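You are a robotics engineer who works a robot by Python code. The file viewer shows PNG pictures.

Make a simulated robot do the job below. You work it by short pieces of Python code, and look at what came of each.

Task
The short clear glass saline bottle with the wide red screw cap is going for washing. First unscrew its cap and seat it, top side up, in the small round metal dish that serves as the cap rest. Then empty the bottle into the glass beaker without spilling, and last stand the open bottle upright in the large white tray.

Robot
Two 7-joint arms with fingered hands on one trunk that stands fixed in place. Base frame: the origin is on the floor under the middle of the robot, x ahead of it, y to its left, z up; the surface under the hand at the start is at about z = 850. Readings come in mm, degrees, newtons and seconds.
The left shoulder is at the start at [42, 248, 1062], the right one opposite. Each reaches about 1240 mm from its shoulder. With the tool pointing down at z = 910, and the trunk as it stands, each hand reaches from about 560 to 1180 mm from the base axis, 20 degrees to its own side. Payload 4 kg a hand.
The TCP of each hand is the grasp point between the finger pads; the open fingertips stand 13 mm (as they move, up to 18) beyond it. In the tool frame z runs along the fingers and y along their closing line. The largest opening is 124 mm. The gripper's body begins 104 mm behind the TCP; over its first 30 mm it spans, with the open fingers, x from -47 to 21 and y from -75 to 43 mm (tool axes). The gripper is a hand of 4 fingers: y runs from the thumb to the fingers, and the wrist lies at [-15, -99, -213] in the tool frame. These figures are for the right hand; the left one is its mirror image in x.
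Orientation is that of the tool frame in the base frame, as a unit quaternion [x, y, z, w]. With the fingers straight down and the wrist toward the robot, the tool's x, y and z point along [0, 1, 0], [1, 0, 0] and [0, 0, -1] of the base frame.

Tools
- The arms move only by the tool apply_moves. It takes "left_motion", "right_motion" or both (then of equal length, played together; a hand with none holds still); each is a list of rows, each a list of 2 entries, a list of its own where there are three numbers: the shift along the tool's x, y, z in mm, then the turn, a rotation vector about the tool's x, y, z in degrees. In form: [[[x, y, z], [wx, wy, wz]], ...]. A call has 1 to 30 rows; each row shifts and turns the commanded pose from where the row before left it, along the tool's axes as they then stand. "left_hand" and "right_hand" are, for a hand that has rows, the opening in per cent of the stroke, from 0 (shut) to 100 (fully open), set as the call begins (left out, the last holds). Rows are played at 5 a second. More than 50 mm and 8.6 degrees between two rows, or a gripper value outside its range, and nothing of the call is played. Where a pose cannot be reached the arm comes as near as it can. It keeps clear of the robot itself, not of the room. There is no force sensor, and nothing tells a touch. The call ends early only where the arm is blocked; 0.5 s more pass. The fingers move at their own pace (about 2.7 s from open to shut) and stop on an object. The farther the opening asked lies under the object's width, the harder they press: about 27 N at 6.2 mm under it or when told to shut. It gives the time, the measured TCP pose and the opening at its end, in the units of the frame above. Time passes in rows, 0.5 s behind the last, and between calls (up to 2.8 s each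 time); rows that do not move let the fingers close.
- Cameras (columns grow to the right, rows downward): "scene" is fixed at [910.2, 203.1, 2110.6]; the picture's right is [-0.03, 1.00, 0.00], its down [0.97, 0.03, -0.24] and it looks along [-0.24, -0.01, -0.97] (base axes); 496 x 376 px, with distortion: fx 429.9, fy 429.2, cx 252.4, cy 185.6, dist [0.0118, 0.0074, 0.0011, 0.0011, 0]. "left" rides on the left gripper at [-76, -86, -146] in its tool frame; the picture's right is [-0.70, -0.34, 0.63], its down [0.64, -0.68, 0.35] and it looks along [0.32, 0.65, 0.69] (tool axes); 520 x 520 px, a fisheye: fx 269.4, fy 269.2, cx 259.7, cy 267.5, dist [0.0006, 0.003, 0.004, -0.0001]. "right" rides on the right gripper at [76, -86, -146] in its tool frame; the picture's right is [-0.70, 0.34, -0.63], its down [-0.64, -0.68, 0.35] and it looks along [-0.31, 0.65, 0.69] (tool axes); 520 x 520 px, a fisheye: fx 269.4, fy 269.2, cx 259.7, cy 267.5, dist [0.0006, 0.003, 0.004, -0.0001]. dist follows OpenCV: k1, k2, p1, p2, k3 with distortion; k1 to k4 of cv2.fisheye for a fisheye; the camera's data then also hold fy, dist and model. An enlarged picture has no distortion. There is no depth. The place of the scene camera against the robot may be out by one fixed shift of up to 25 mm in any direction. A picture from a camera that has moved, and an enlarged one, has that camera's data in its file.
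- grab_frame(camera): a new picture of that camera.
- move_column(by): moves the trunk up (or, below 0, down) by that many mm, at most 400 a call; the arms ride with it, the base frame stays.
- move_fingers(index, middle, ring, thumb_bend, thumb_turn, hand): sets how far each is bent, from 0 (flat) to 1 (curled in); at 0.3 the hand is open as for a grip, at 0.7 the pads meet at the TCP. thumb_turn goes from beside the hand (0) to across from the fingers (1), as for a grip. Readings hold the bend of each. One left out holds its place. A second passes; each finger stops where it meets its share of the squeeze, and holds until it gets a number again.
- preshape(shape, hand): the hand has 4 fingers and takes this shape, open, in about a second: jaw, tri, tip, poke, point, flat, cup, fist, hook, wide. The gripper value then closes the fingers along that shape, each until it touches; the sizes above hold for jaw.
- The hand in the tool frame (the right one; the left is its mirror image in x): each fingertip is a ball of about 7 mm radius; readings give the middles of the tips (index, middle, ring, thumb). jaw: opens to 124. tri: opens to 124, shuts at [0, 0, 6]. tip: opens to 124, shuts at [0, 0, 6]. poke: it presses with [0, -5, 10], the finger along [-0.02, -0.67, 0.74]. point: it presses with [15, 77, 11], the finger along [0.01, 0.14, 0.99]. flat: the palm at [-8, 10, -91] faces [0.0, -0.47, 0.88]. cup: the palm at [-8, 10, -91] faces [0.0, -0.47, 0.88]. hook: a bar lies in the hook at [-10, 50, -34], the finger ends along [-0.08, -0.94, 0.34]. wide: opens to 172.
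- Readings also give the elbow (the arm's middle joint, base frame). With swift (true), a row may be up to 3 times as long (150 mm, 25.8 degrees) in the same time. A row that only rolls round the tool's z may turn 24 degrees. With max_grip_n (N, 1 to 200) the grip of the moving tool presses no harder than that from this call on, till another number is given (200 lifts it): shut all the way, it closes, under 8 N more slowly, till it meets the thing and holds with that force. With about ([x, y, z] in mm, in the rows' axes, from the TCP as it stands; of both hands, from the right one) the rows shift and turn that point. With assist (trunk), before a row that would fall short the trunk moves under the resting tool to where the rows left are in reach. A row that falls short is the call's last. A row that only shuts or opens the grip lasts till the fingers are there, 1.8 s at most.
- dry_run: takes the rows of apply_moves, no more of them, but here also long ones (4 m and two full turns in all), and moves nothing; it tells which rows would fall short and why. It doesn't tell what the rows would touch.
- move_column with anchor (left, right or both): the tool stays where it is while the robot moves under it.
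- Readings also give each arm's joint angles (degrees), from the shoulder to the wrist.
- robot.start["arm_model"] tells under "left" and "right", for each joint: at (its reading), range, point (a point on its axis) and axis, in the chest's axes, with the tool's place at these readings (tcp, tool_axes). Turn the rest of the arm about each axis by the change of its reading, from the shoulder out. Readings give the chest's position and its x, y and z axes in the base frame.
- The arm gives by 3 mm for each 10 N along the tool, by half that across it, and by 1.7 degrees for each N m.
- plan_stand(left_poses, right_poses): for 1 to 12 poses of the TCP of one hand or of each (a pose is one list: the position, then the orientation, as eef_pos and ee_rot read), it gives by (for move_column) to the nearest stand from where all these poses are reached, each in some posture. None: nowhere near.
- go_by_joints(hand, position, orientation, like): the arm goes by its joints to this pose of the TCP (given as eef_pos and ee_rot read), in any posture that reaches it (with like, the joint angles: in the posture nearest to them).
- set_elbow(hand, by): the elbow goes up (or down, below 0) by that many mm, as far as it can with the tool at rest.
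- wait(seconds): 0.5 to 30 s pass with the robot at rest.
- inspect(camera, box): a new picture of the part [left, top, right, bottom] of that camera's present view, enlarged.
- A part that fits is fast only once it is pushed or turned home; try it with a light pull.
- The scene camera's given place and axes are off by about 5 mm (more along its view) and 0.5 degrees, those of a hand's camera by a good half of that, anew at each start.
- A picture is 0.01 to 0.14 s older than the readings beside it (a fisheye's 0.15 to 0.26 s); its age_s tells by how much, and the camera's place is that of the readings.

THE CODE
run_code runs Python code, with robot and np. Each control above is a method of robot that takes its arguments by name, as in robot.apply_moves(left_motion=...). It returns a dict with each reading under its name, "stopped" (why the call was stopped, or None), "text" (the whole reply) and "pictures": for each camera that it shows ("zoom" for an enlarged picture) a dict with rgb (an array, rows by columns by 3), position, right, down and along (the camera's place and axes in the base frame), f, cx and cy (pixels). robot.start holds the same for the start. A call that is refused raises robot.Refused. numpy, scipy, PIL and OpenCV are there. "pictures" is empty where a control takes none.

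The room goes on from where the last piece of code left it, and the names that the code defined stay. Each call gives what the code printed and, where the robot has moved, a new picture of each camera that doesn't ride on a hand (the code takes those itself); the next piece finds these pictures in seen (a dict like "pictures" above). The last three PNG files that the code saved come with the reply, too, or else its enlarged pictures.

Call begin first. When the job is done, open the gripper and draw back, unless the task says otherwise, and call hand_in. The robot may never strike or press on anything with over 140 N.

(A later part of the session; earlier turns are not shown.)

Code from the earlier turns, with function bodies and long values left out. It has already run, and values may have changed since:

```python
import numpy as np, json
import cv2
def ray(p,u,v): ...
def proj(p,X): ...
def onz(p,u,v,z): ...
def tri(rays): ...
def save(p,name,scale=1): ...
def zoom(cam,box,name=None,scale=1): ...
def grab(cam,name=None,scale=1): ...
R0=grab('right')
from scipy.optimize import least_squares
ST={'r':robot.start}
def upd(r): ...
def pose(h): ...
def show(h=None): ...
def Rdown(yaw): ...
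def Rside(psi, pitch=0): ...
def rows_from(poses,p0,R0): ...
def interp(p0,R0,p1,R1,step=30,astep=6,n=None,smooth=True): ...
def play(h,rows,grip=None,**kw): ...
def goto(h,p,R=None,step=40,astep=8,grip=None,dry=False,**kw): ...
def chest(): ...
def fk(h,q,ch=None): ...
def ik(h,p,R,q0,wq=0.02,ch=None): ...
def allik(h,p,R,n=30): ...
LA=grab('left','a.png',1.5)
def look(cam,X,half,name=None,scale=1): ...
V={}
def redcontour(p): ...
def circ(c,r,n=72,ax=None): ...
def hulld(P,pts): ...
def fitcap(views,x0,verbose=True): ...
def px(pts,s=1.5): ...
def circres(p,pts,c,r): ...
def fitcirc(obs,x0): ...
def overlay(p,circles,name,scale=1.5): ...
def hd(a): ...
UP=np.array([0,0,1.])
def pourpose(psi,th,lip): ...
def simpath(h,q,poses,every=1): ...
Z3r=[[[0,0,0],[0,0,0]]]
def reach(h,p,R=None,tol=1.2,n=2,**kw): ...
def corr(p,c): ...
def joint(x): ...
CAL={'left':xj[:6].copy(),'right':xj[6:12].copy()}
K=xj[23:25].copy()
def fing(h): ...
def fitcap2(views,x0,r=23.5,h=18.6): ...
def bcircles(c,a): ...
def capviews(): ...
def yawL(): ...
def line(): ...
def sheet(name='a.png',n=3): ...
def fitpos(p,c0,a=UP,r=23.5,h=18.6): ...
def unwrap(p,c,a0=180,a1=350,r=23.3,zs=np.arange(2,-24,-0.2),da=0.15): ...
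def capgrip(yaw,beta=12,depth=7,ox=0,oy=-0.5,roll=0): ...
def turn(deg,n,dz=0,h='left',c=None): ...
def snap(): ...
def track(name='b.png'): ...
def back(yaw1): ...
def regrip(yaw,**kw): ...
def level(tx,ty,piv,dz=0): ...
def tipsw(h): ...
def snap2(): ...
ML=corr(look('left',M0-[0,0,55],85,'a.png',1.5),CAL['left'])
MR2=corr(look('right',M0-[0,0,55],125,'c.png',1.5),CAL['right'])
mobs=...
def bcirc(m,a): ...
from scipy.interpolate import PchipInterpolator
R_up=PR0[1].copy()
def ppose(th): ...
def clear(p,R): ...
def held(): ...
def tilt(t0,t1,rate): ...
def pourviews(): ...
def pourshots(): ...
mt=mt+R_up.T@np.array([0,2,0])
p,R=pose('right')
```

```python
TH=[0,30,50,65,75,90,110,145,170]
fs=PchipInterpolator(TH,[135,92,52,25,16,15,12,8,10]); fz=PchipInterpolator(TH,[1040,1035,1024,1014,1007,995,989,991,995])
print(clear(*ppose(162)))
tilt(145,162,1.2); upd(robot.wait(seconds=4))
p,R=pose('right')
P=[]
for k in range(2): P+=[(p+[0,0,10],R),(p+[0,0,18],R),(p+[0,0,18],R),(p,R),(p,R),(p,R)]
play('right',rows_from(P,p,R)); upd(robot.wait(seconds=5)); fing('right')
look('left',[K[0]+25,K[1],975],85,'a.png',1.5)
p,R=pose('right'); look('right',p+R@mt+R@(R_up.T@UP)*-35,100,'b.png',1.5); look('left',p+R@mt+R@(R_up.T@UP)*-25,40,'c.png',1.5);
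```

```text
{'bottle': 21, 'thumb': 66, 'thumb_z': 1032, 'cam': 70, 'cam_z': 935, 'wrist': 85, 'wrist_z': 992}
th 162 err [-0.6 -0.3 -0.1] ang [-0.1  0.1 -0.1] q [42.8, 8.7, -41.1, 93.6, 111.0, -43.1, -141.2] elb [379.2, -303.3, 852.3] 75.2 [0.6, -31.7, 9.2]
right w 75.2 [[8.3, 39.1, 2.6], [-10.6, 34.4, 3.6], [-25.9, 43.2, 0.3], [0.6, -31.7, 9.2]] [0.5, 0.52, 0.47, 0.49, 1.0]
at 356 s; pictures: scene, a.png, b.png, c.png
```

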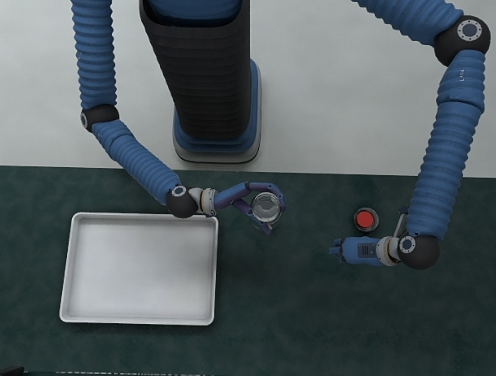

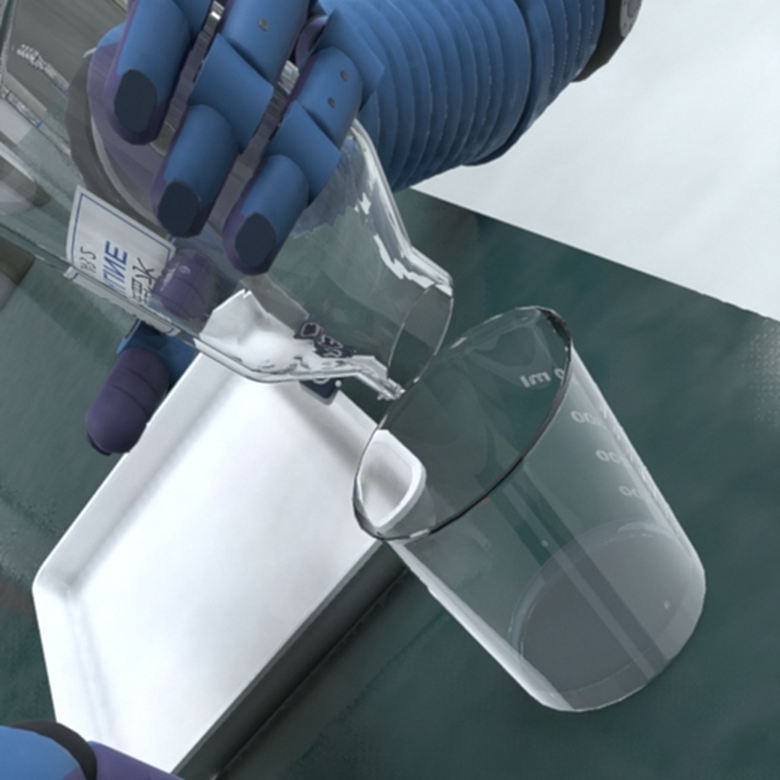

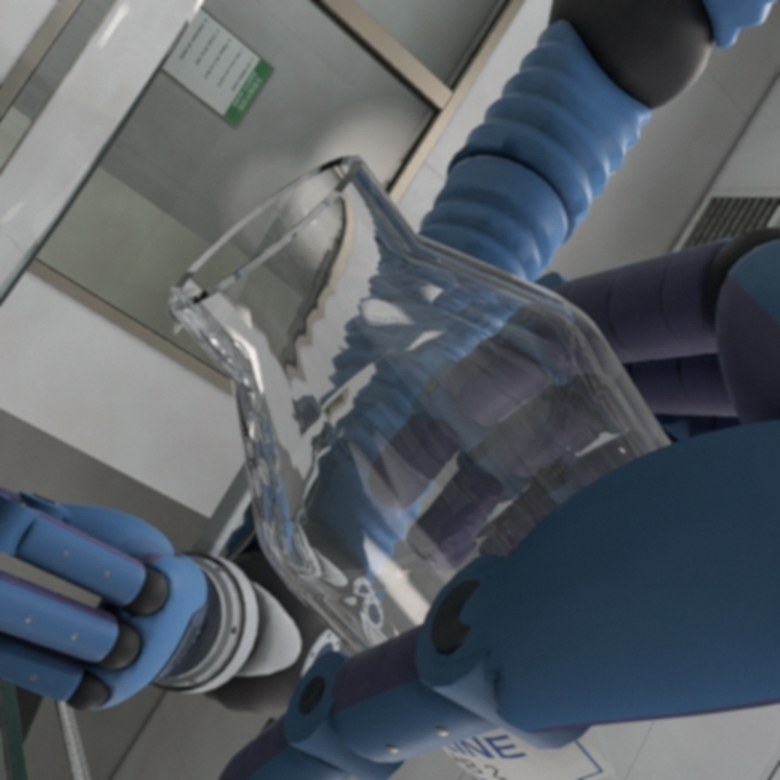

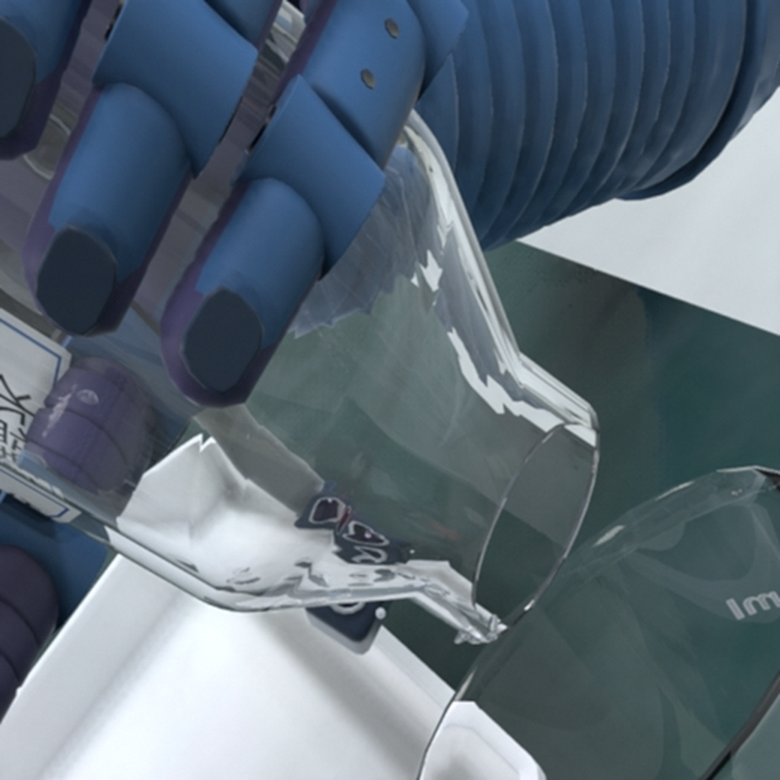

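```python
upd(robot.wait(seconds=20))
p,R=pose('right'); look('right',p+R@mt+R@(R_up.T@UP)*-35,100,'b.png',1.5); look('left',p+R@mt+R@(R_up.T@UP)*-25,40,'c.png',1.5); look('scene',[K[0],K[1],1040],25,'a.png',1.5);
```

```text
at 376 s; pictures: scene, b.png, c.png, a.png
```

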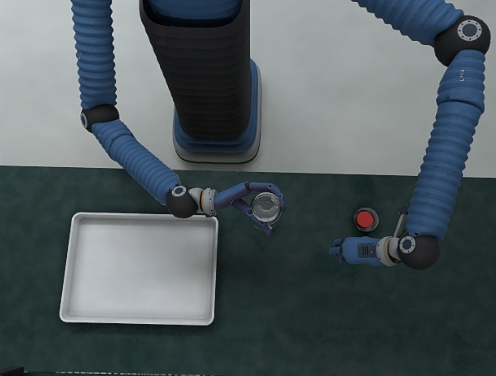

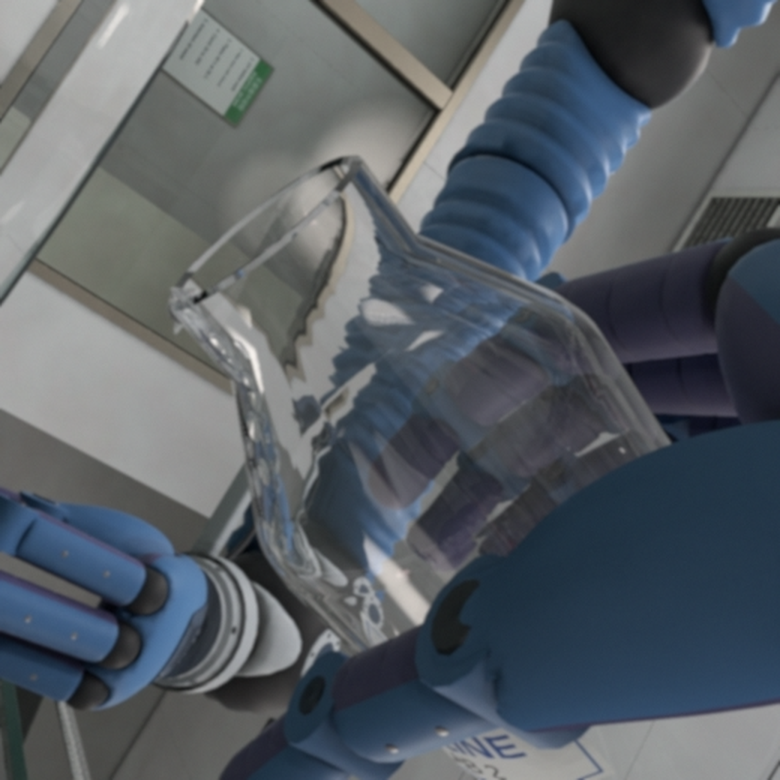

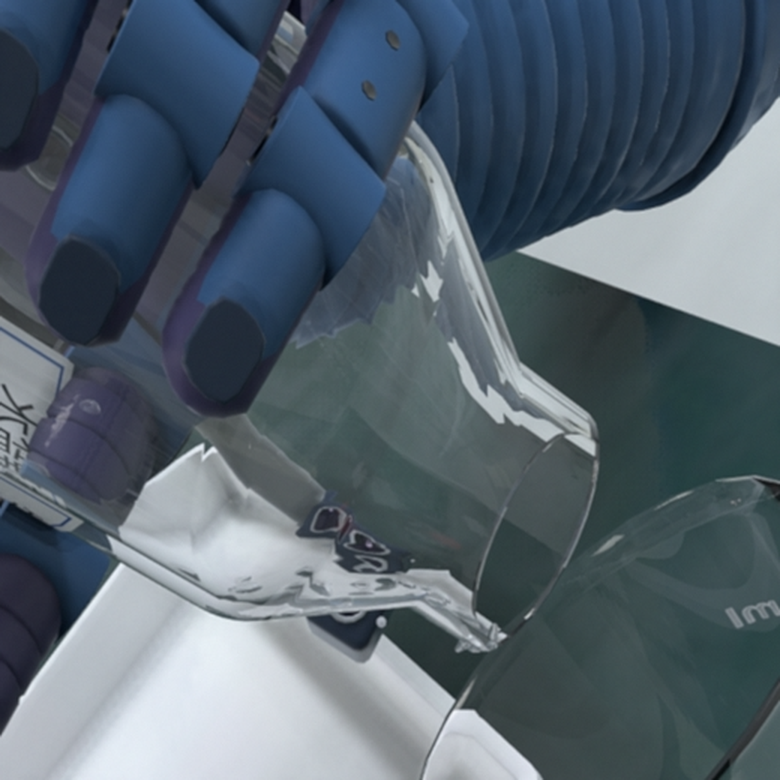

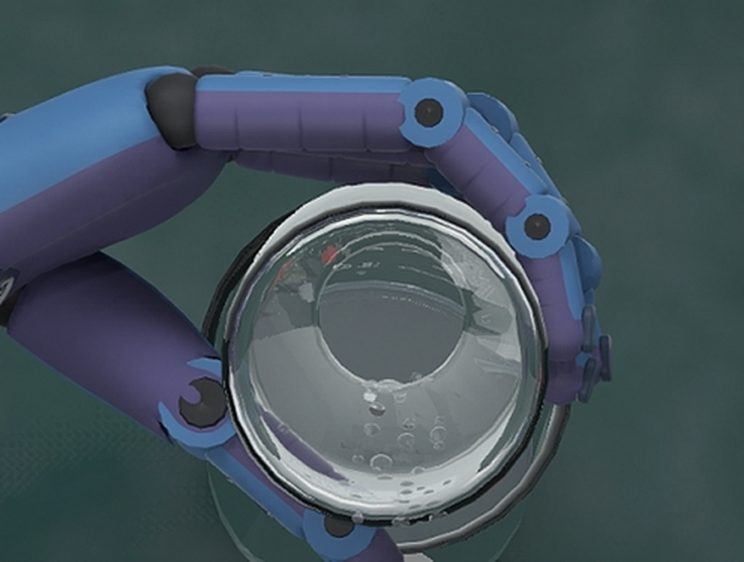

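```python
tilt(162,70,2.5); tilt(70,0,3)
p,R=pose('right')
goto('right',p+[20,-60,50],R_up,step=20); upd(robot.wait(seconds=0.5)); show()
TL=corr(grab('left','a.png',2),CAL['left']); TR=corr(grab('right','b.png',1.5),CAL['right'])
TL2=corr(look('left',[720,80,865],40,'c.png',1.5),CAL['left'])
```

```text
th 70 err [ 1.   1.3 -1. ] ang [ 0.2 -0.2 -0. ] q [58.8, 14.6, -60.5, 79.7, 120.9, -32.5, -53.5] elb [457.7, -348.3, 957.9] 75.2 [0.6, -31.7, 9.2]
th 0 err [-2.1 -2.5  0.4] ang [ 0.  -0.2 -0.1] q [68.3, 9.0, -70.8, 57.0, 138.7, -48.6, -0.3] elb [496.3, -296.9, 1027.3] 75.7 [0.6, -31.7, 9.2]
left t 392.7 p [798.7 450.4 988.3] x [1.0, -0.006, -0.006] y [-0.006, -1.0, -0.004] z [-0.006, 0.004, -1.0] w 13.2 q [99.9, 55.0, -105.1, 73.5, 133.2, -74.6, -80.0] elb [342.4, 652.8, 1259.0]
right t 392.7 p [ 830.4  184.7 1014.7] x [-0.157, 0.182, 0.971] y [0.766, 0.642, 0.004] z [-0.623, 0.745, -0.24] w 75.7 q [70.7, 13.5, -69.0, 59.1, 138.9, -52.3, 2.7] elb [500.1, -337.4, 1052.7]
at 393 s; pictures: scene, a.png, b.png, c.png
```

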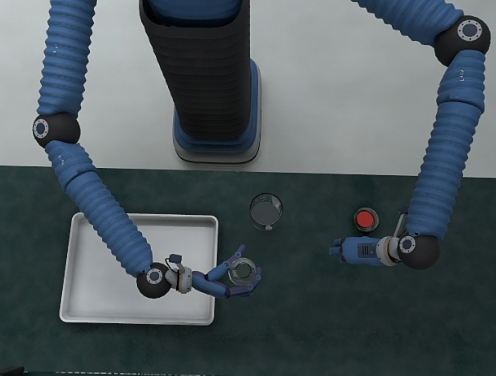

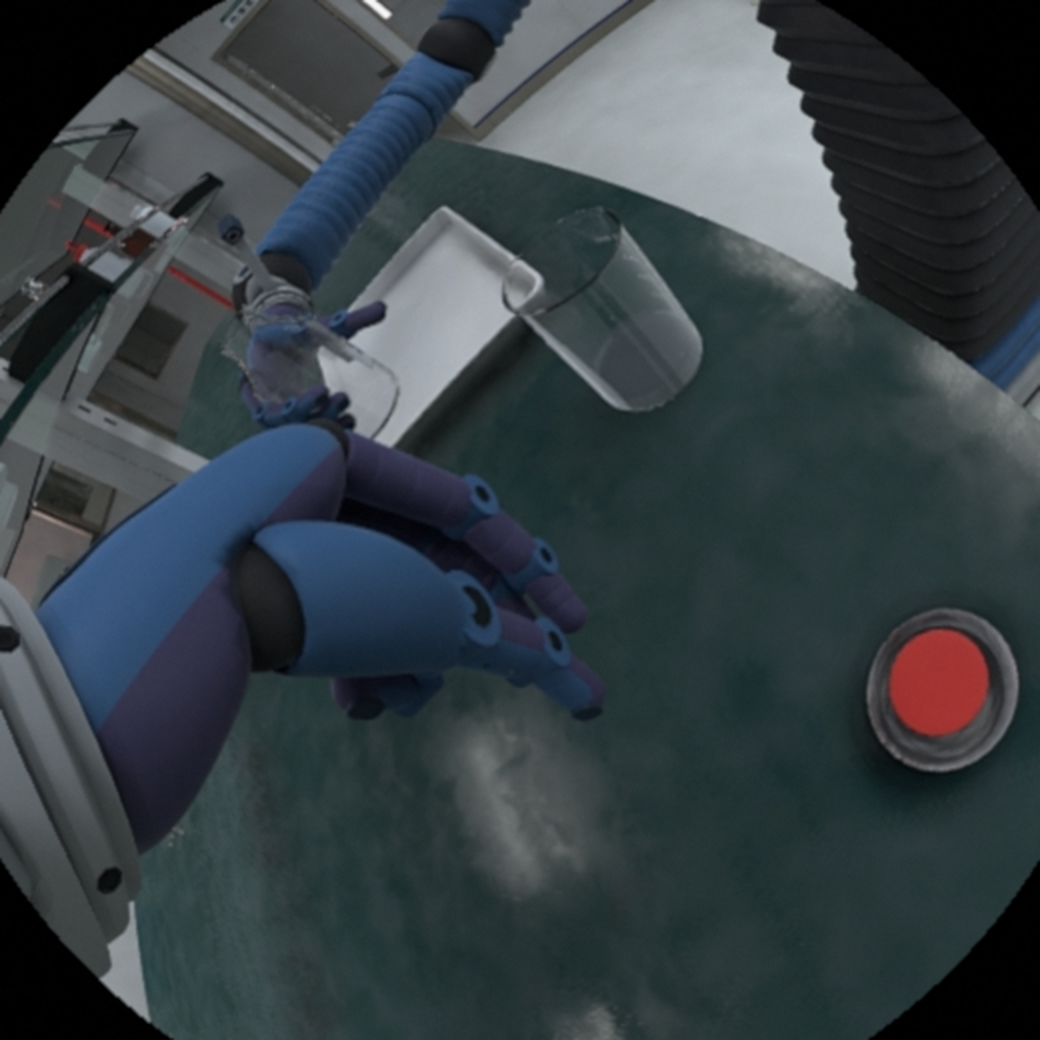

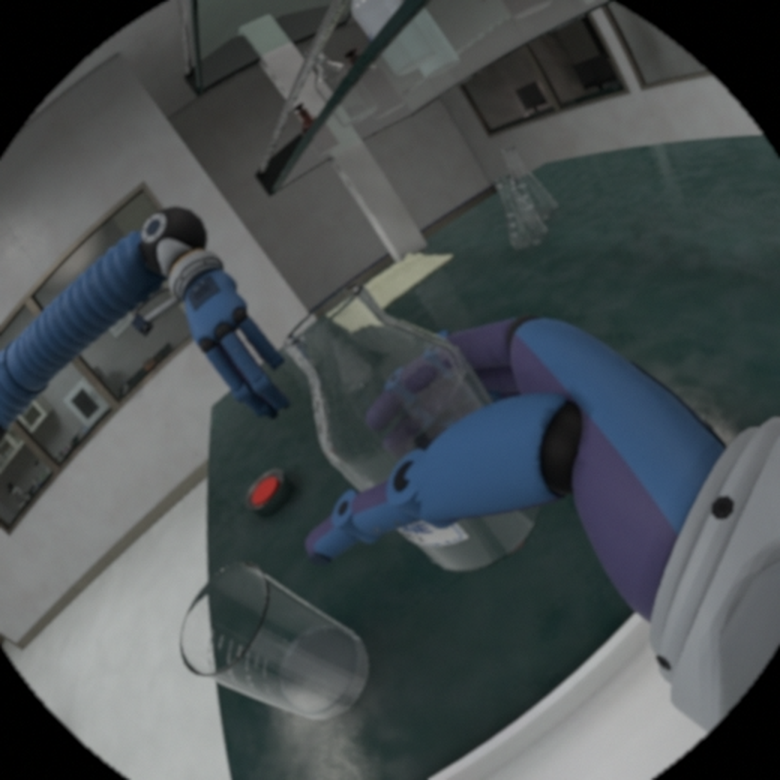

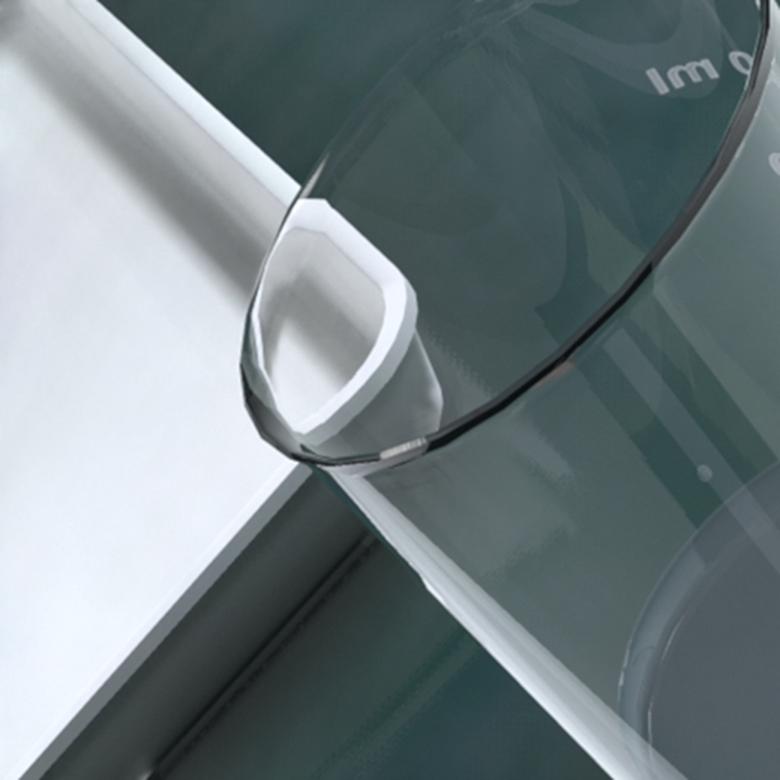

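```python
R0c=corr(R0,CAL['right'])
print(tri([ray(TL2,413/1.5,300/1.5),ray(R0c,68,325)]))
print(tri([ray(corr(V['w2'],CAL['left']),623/1.5,106/1.5),ray(R0c,148,230),ray(corr(LA,CAL['left']),632/1.5,192/1.5)]))
print(tri([ray(TL,444/2,207/2),ray(R0c,226,430)]))
TB=np.array([845,-40.])
def bpose(xy,zb,Rr=None):
    Rr=R_up if Rr is None else Rr
    return np.r_[xy,zb+130]-Rr@mt,Rr
goto('right',*bpose(TB,960),step=25)
goto('left',[830,330,1060],Rdown(-90))
reach('right',*bpose(TB,900),step=15); upd(robot.wait(seconds=0.5)); show()
p,R=pose('right'); print(fk('right',ST['r']['right_joint angles'])[2][[3,5]])
pl=corr(look('left',[*TB,950],45),CAL['left']); overlay(pl,held(),'a.png')
pr=corr(look('right',[*TB,975],130),CAL['right']); overlay(pr,held(),'b.png')
grab('left','c.png',1.5);
```

```text
(array([703.1,  83.5, 886.1]), [2.2903708635820528, 2.29037086358235])
(array([995.4,  85. , 888.4]), [1.7501485763135722, 0.9365986254084435, 0.9418267527105002])
(array([ 703.4, -335.2,  881.3]), [0.34787819987684876, 0.34787819987681534])
left t 400.6 p [ 830.   329.5 1061.3] x [1.0, 0.002, 0.002] y [0.002, -1.0, -0.002] z [0.002, 0.002, -1.0] w 13.2 q [104.6, 46.9, -104.9, 74.1, 134.3, -72.3, -70.4] elb [387.6, 603.1, 1299.1]
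right t 400.6 p [812.5 -31.8 953. ] x [-0.16, 0.191, 0.968] y [0.768, 0.641, 0.0] z [-0.62, 0.744, -0.249] w 75.2 q [62.7, 29.3, -62.0, 66.2, 138.9, -62.2, -2.0] elb [434.3, -472.6, 1009.0]
[[ 436.6 -476.1 1006.9]
 [ 866.8 -260.3  997.8]]
at 401 s; pictures: scene, a.png, b.png, c.png
```

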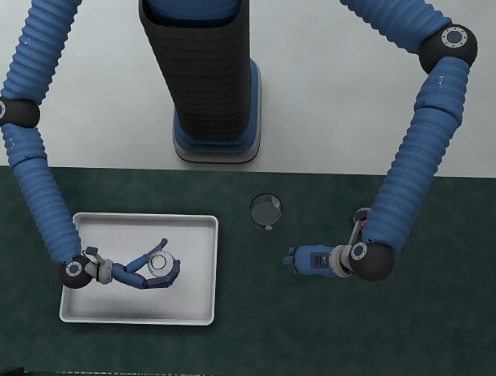

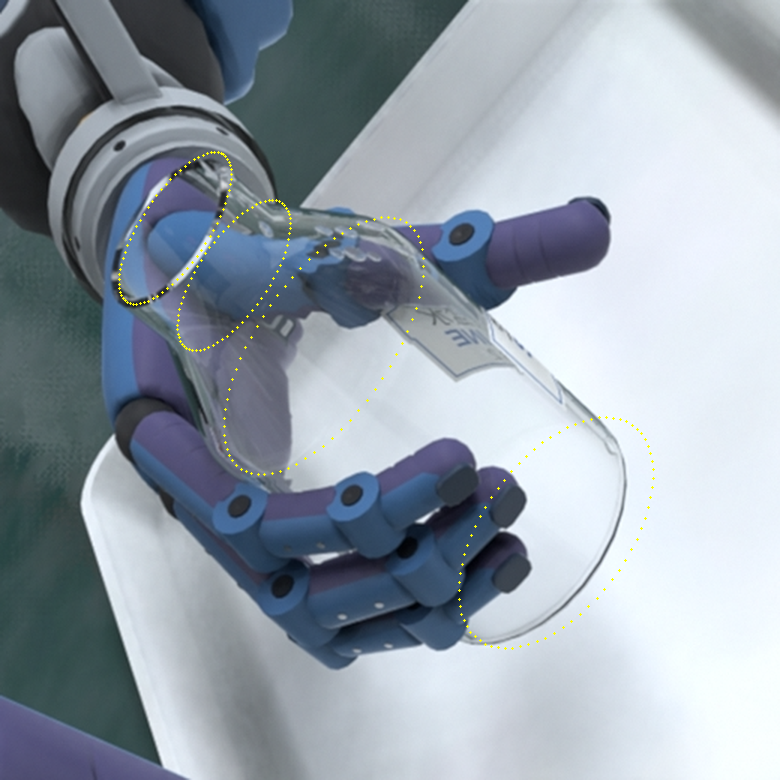

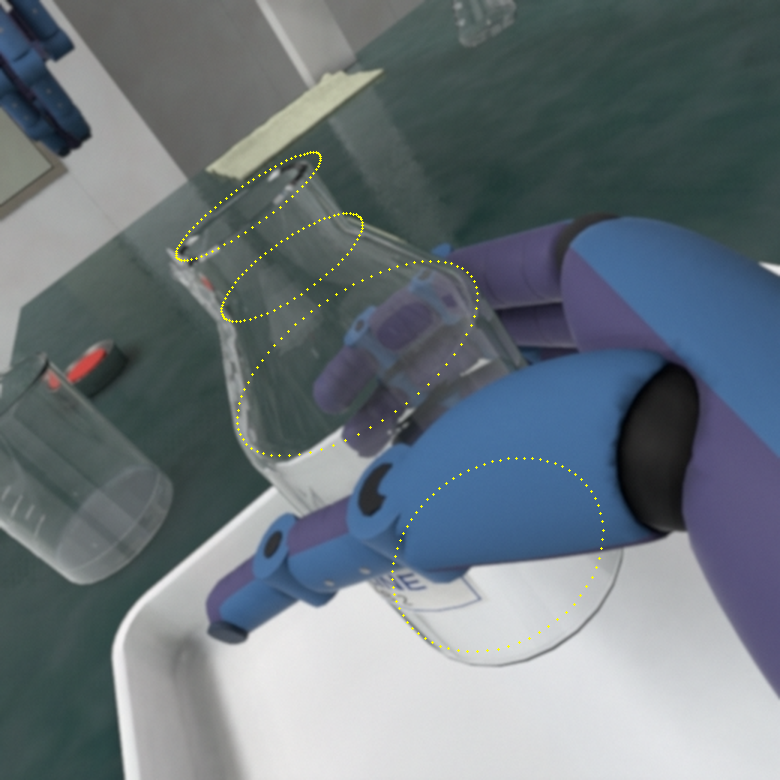

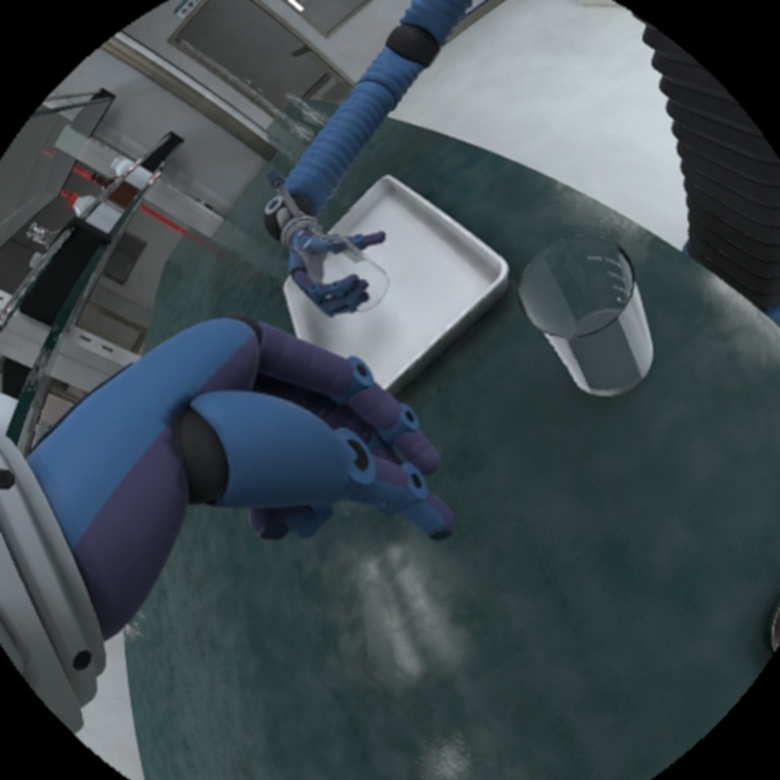

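```python
obsM=[(pl,px([(205,160),(226,175),(228,205),(205,255),(170,293),(135,308),(113,290),(118,255),(145,205),(175,173)])),
(pr,px([(168,252),(180,262),(215,240),(260,207),(300,178),(308,163),(295,158),(250,183),(195,222)]))]
obsB=[(pl,px([(612,430),(626,475),(622,520),(600,570),(560,612),(520,636),(480,644)])),
(pr,px([(622,555),(605,598),(570,635),(530,658),(495,666),(455,658),(425,637)]))]
def fb(x):
    a=np.array([x[3]/57.3,x[4]/57.3,1]); a/=np.linalg.norm(a); out=[]
    for ob,d,r in [(obsM,0,19.2),(obsB,127.5,34.7)]:
        for p,pts in ob: out.append(hulld(proj(p,circ(x[:3]-a*d,r,180,ax=a)),pts)*np.linalg.norm(x[:3]-p['position'])/p['f'])
    return np.concatenate(out)
s=least_squares(fb,[*TB,1030,0,0],loss='soft_l1'); print(s.x,np.sqrt(np.mean(s.fun**2)))
ab=np.array([s.x[3]/57.3,s.x[4]/57.3,1]); ab/=np.linalg.norm(ab)
overlay(pl,bcirc(s.x[:3],ab),'a.png'); overlay(pr,bcirc(s.x[:3],ab),'b.png')
# same fit on the earlier views, when the base stood on the bench
obsM0,obsB0=obsM,obsB; sx=s.x.copy()
obsM=mobs; obsB=[(ML,px([(540,455),(555,500),(548,545),(520,582),(480,608),(450,615)])),(MR2,px([(625,550),(610,595),(575,632),(530,657),(490,665),(450,657),(420,636)]))]
s0=least_squares(fb,[787,367,980,0,0],loss='soft_l1'); print(s0.x,np.sqrt(np.mean(s0.fun**2)))
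```

```text
[ 846.8  -38.  1030.1   -0.9    4.8] 1.0330329194700156
[788.3 364.4 981.5  -1.    0.9] 0.6458486011898115
at 401 s; pictures: a.png, b.png
```

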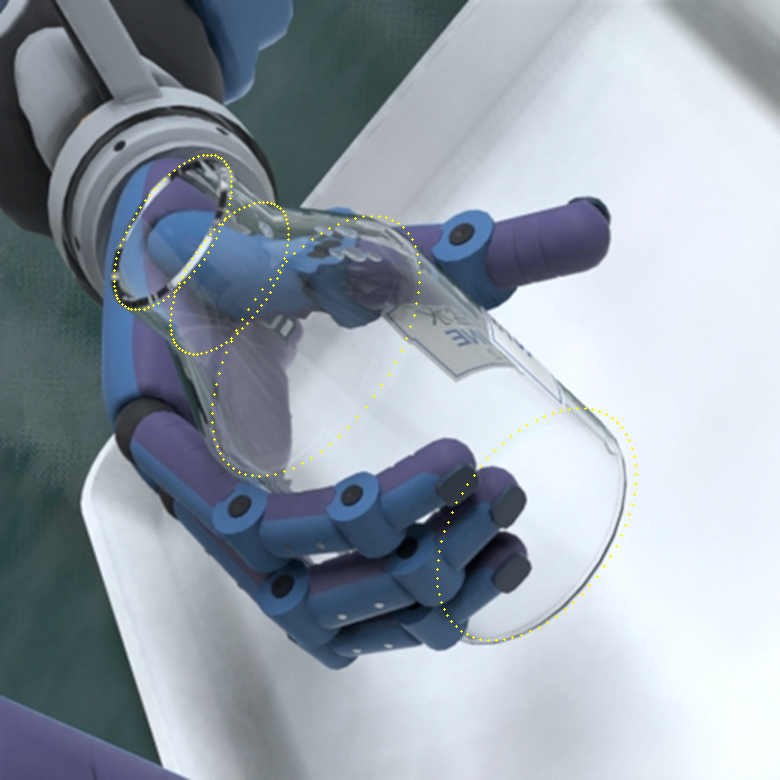

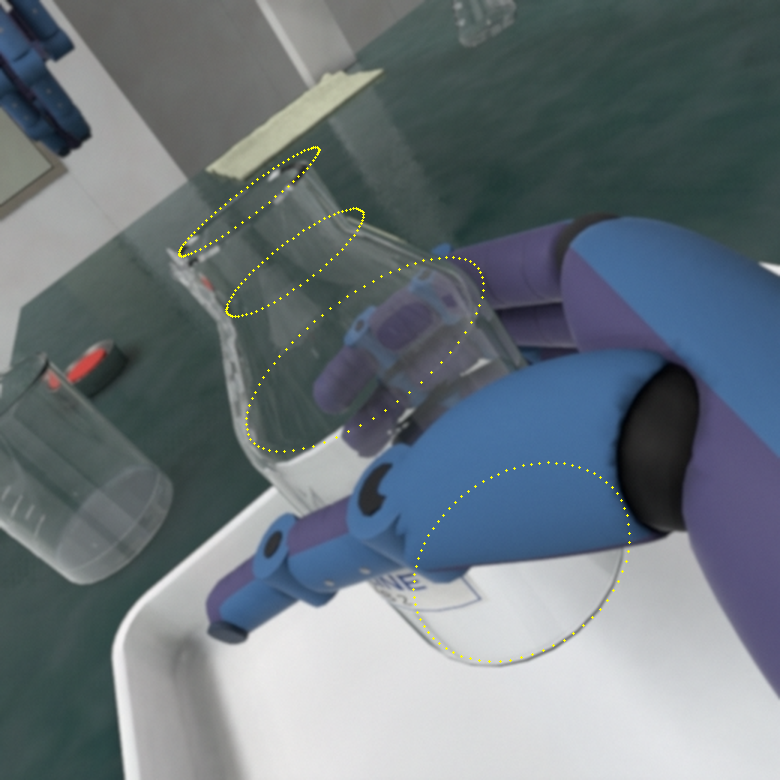

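```python
obsM,obsB=obsM0,obsB0
def reproj(p,Pose,q,Pq):
    # resample picture q (taken at hand pose Pq) into the pixel grid of p (hand pose Pose)
    u,v=np.meshgrid(np.arange(520),np.arange(520)); x=(u-p['cx'])/p['f']; y=(v-p['cy'])/p['f']
    return cv2.remap(q['rgb'],(x*q['f']+q['cx']).astype(np.float32),(y*q['f']+q['cy']).astype(np.float32),cv2.INTER_LINEAR)
old=reproj(pr,None,MR2,None)
g=lambda a:cv2.cvtColor(a,cv2.COLOR_RGB2GRAY)
e=cv2.Canny(g(old),15,40); im=pr['rgb'].copy(); im[e>0]=(255,255,0)
save(np.hstack([im,pr['rgb']]),'a.png',1.5)
ps=look('scene',[*TB,960],25,'b.png',1.7)
```

```text
at 401 s; pictures: a.png, b.png
```

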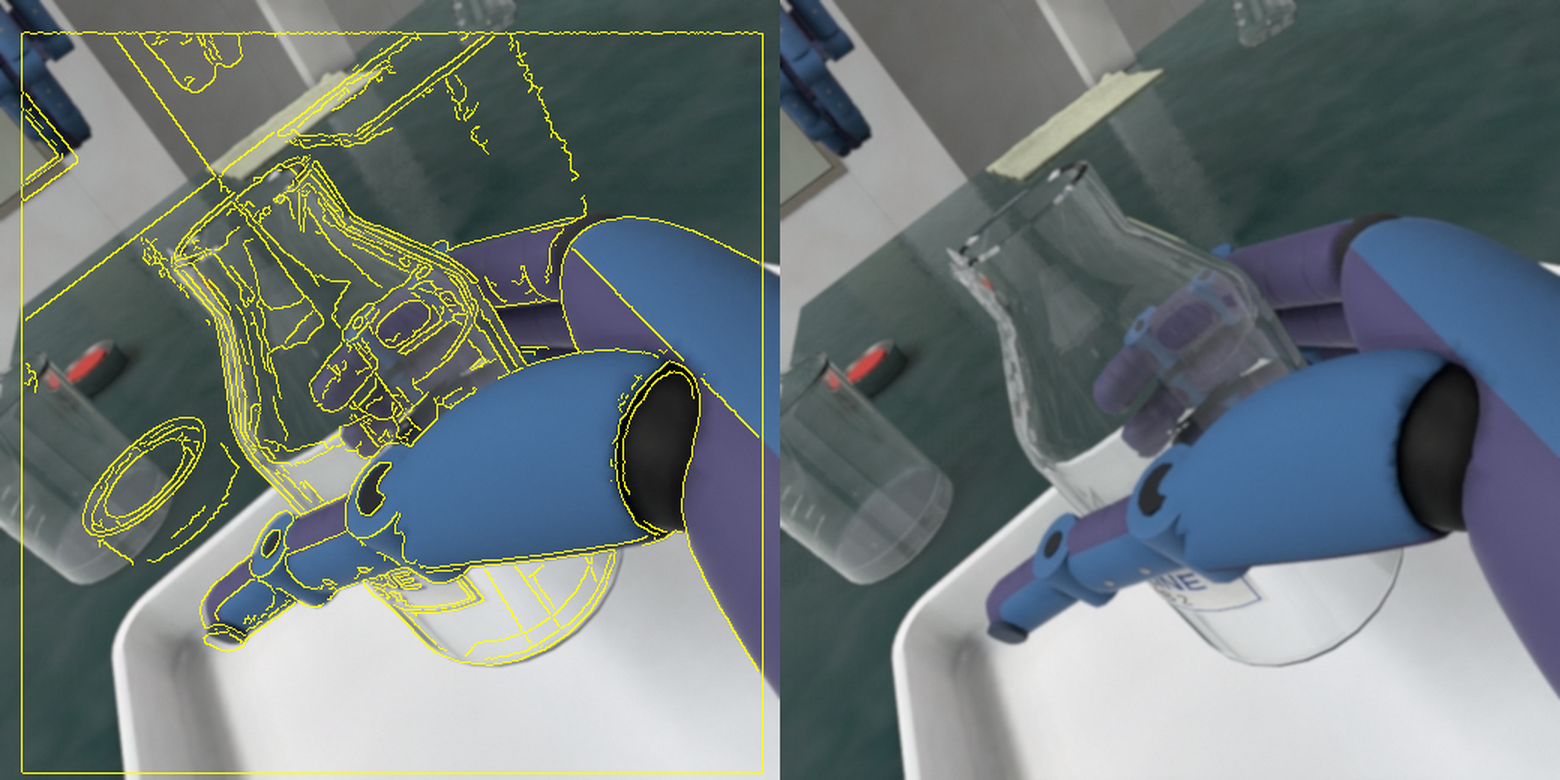

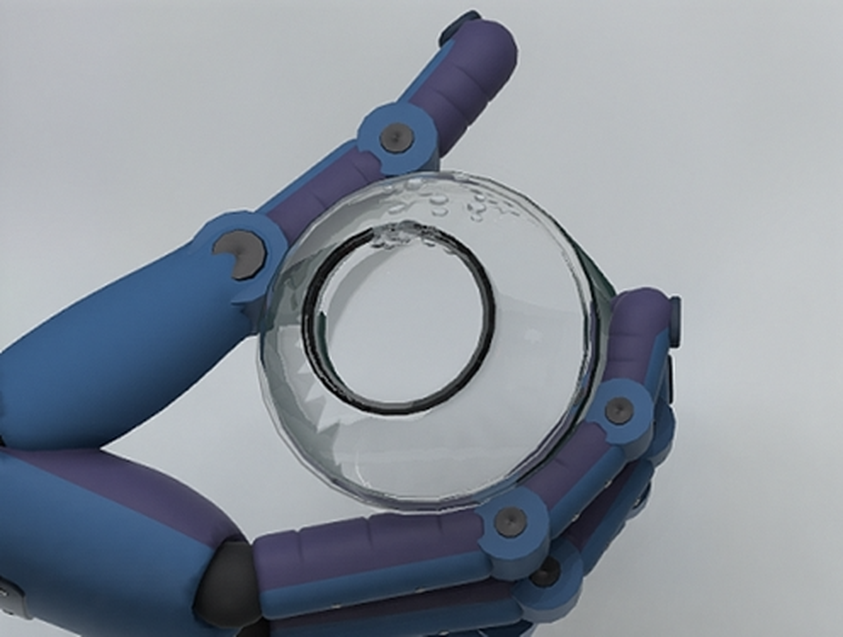

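```python
level(-1.1,1.4,[*TB,900])
p,R=pose('right')
goto('right',[p[0],p[1],915],R,step=10); upd(robot.wait(seconds=0.5)); show('right')
def rz():
    p,R=pose('right'); print(p,'pitch %.2f'%np.degrees(np.arcsin(-R[2,2])),'roll %.2f'%np.degrees(np.arcsin(R[2,1])),ST['r']['right_fingertips'][3])
z0=pose('right')[0][2]; ims=[]; rz()
for k in range(6):
    R=pose('right')[1]
    play('right',[[(R.T@np.array([0,0,-1.0])).tolist(),[0,0,0]]]*2+Z3r*2); print('cmd',round(z0-2*(k+1),1),end=' '); rz()
    ims.append(look('left',[*TB,875],22)['rgb'])
    if pose('right')[0][2]-(z0-2*(k+1))>2.5: break
sheet()
```

```text
right t 401.7 p [815.  -33.2 953.4] x [-0.142, 0.168, 0.975] y [0.762, 0.648, -0.0] z [-0.632, 0.743, -0.22] w 75.2 q [62.3, 28.7, -61.4, 65.0, 139.9, -63.5, -2.3] elb [437.0, -468.9, 1002.4]
right t 403.7 p [814.  -34.7 914.7] x [-0.143, 0.167, 0.976] y [0.761, 0.649, 0.001] z [-0.633, 0.743, -0.22] w 75.3 q [60.1, 27.3, -60.6, 62.2, 139.1, -64.6, -5.2] elb [431.8, -458.1, 985.2]
[814.  -34.7 914.7] pitch 12.68 roll 0.04 [0.0, -31.3, 8.9]
cmd 912.7 [813.7 -32.8 913.1] pitch 12.67 roll 0.06 [0.0, -31.3, 8.9]
cmd 910.7 [812.7 -32.9 912.1] pitch 12.67 roll 0.06 [0.0, -31.3, 8.9]
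cmd 908.7 [812.8 -31.5 909.8] pitch 12.64 roll 0.12 [0.0, -31.3, 8.9]
cmd 906.7 [813.9 -33.  909.1] pitch 12.62 roll 0.39 [1.2, -32.7, 9.1]
cmd 904.7 [814.1 -33.3 908.7] pitch 12.68 roll 0.42 [1.2, -32.7, 9.1]
at 409 s; pictures: scene, a.png
```

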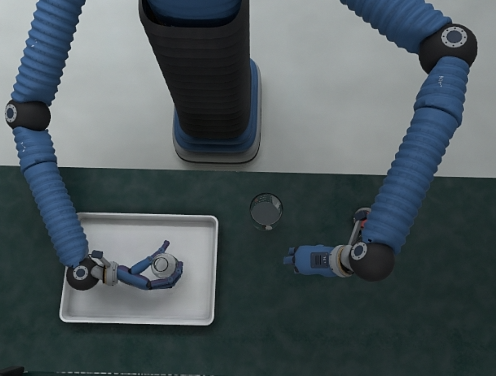

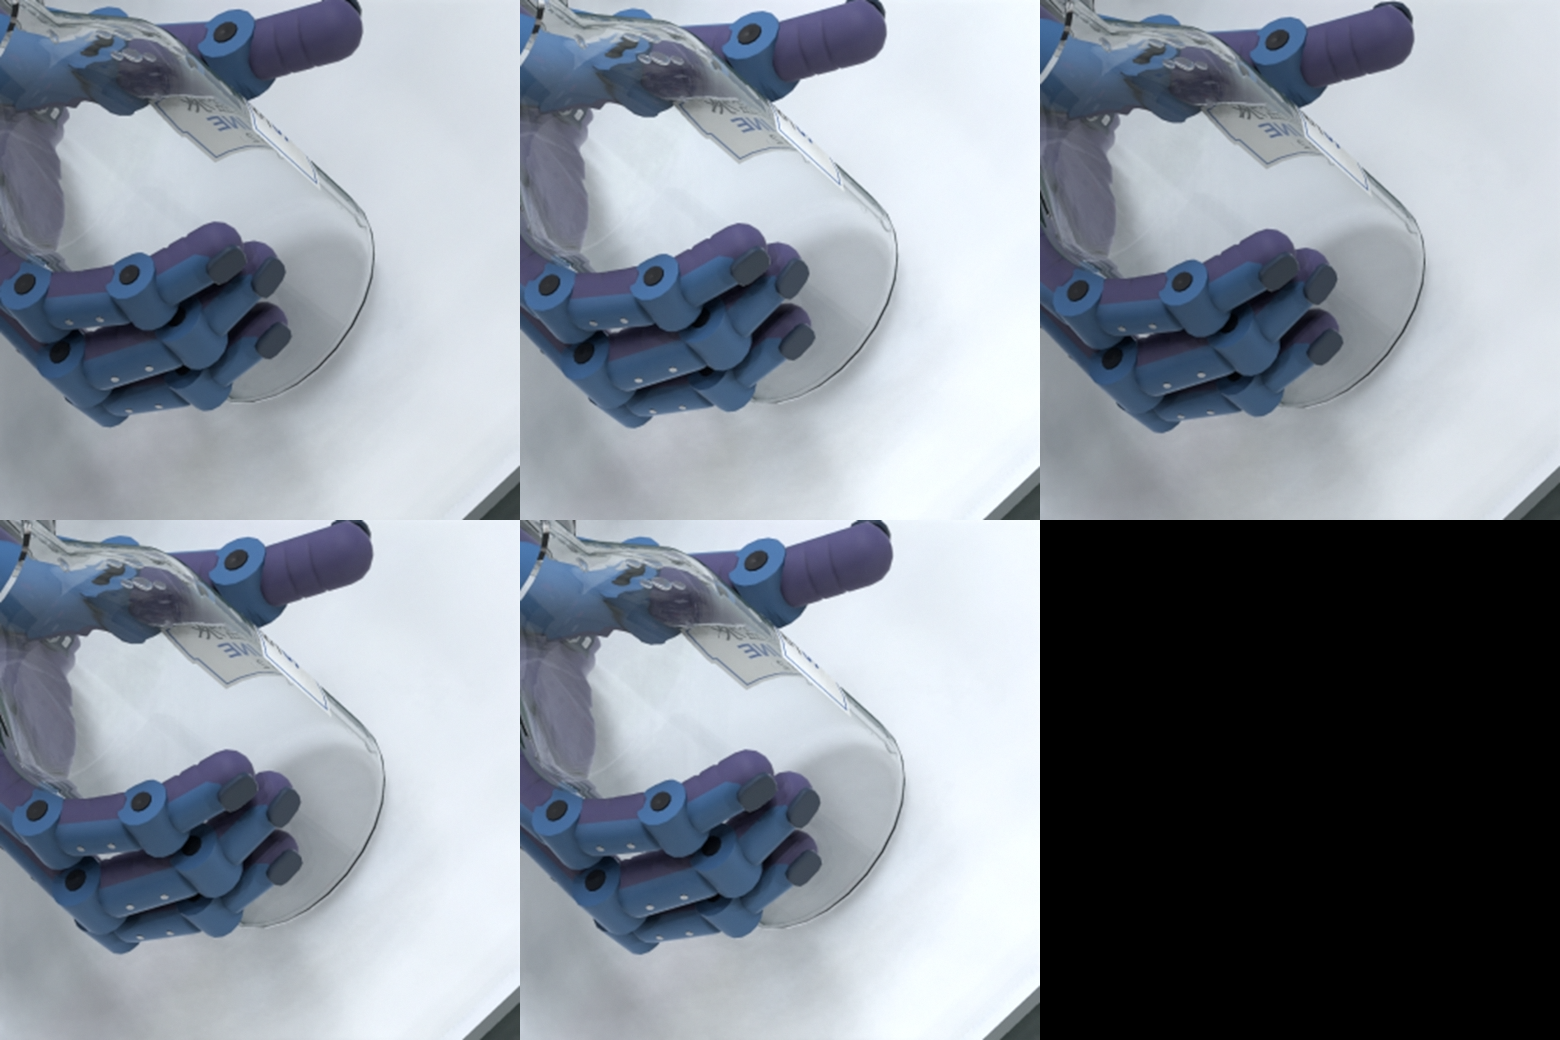

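```python
R=pose('right')[1]
play('right',[[(R.T@np.array([0,0,1.0])).tolist(),[0,0,0]]]*2+Z3r*2); rz()
ims=[look('left',[*TB,915],35)['rgb']]
r=upd(robot.apply_moves(right_motion=Z3r*6,right_hand=75)); fing('right'); rz(); ims.append(look('left',[*TB,915],35)['rgb'])
r=upd(robot.apply_moves(right_motion=Z3r*8,right_hand=100)); fing('right'); rz(); ims.append(look('left',[*TB,915],35)['rgb'])
sheet(); look('scene',[*TB,920],40,'b.png',1.7);
```

```text
[814.1 -33.2 909.2] pitch 12.66 roll 0.31 [-0.5, -32.0, 8.7]
right w 94.0 [[8.2, 54.0, 5.2], [-8.8, 53.6, 4.8], [-24.5, 55.3, -0.4], [-1.0, -54.7, 3.7]] [0.4, 0.4, 0.4, 0.39, 0.99]
[813.9 -33.  907.7] pitch 12.41 roll 0.46 [-1.0, -54.7, 3.7]
right w 119.5 [[8.0, 68.8, 5.1], [-9.3, 69.3, 5.2], [-26.1, 70.5, 0.3], [-0.1, -69.0, 0.8]] [0.3, 0.3, 0.3, 0.32, 0.98]
[813.9 -33.  907.6] pitch 12.41 roll 0.46 [-0.1, -69.0, 0.8]
at 415 s; pictures: scene, a.png, b.png
```

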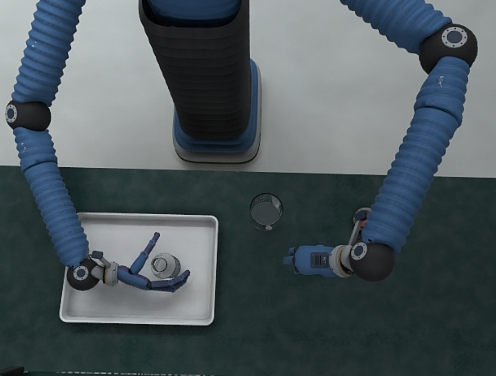

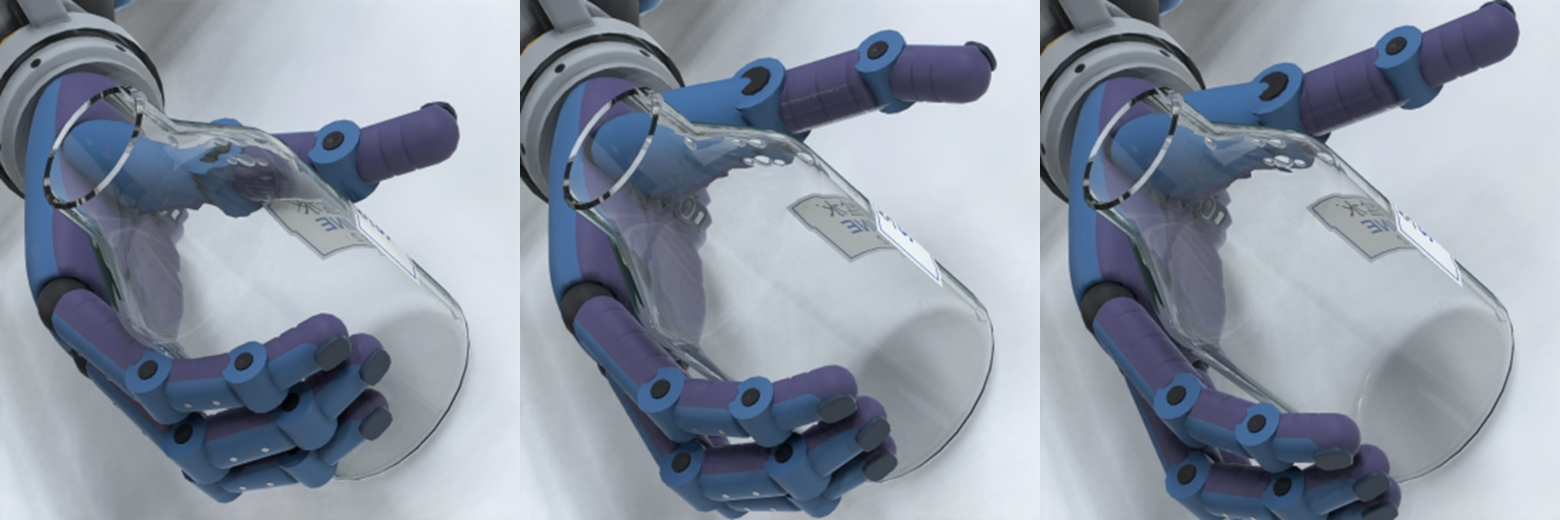

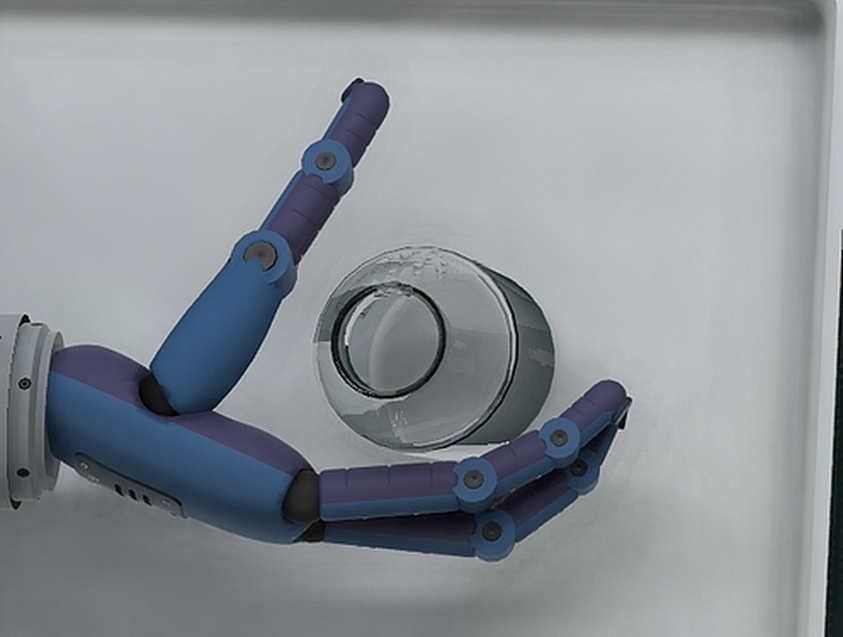

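```python
p,R=pose('right')
p1=p+10*hd(40)-12*hd(130)+[0,0,12]
goto('right',p1,R,step=10)
goto('right',p1-45*hd(130)+[0,0,70],R,step=20)
goto('right',p1-90*hd(130)+[-60,0,200],R,step=30)
upd(robot.wait(seconds=1)); show('right')
look('right',[*TB,915],60,'a.png',1.5)
goto('left',[800,470,1010],Rdown(-90),grip=100); upd(robot.wait(seconds=1))
grab('left','b.png',2)
zoom('scene',[130,170,400,330],'c.png',2.5);
```

```text
right t 420.8 p [ 826.2 -106.1 1120.9] x [-0.143, 0.161, 0.977] y [0.762, 0.647, 0.005] z [-0.631, 0.745, -0.215] w 119.5 q [71.0, 34.2, -58.5, 67.7, 141.6, -68.7, 7.6] elb [440.4, -514.9, 1082.4]
at 424 s; pictures: scene, a.png, b.png, c.png
```

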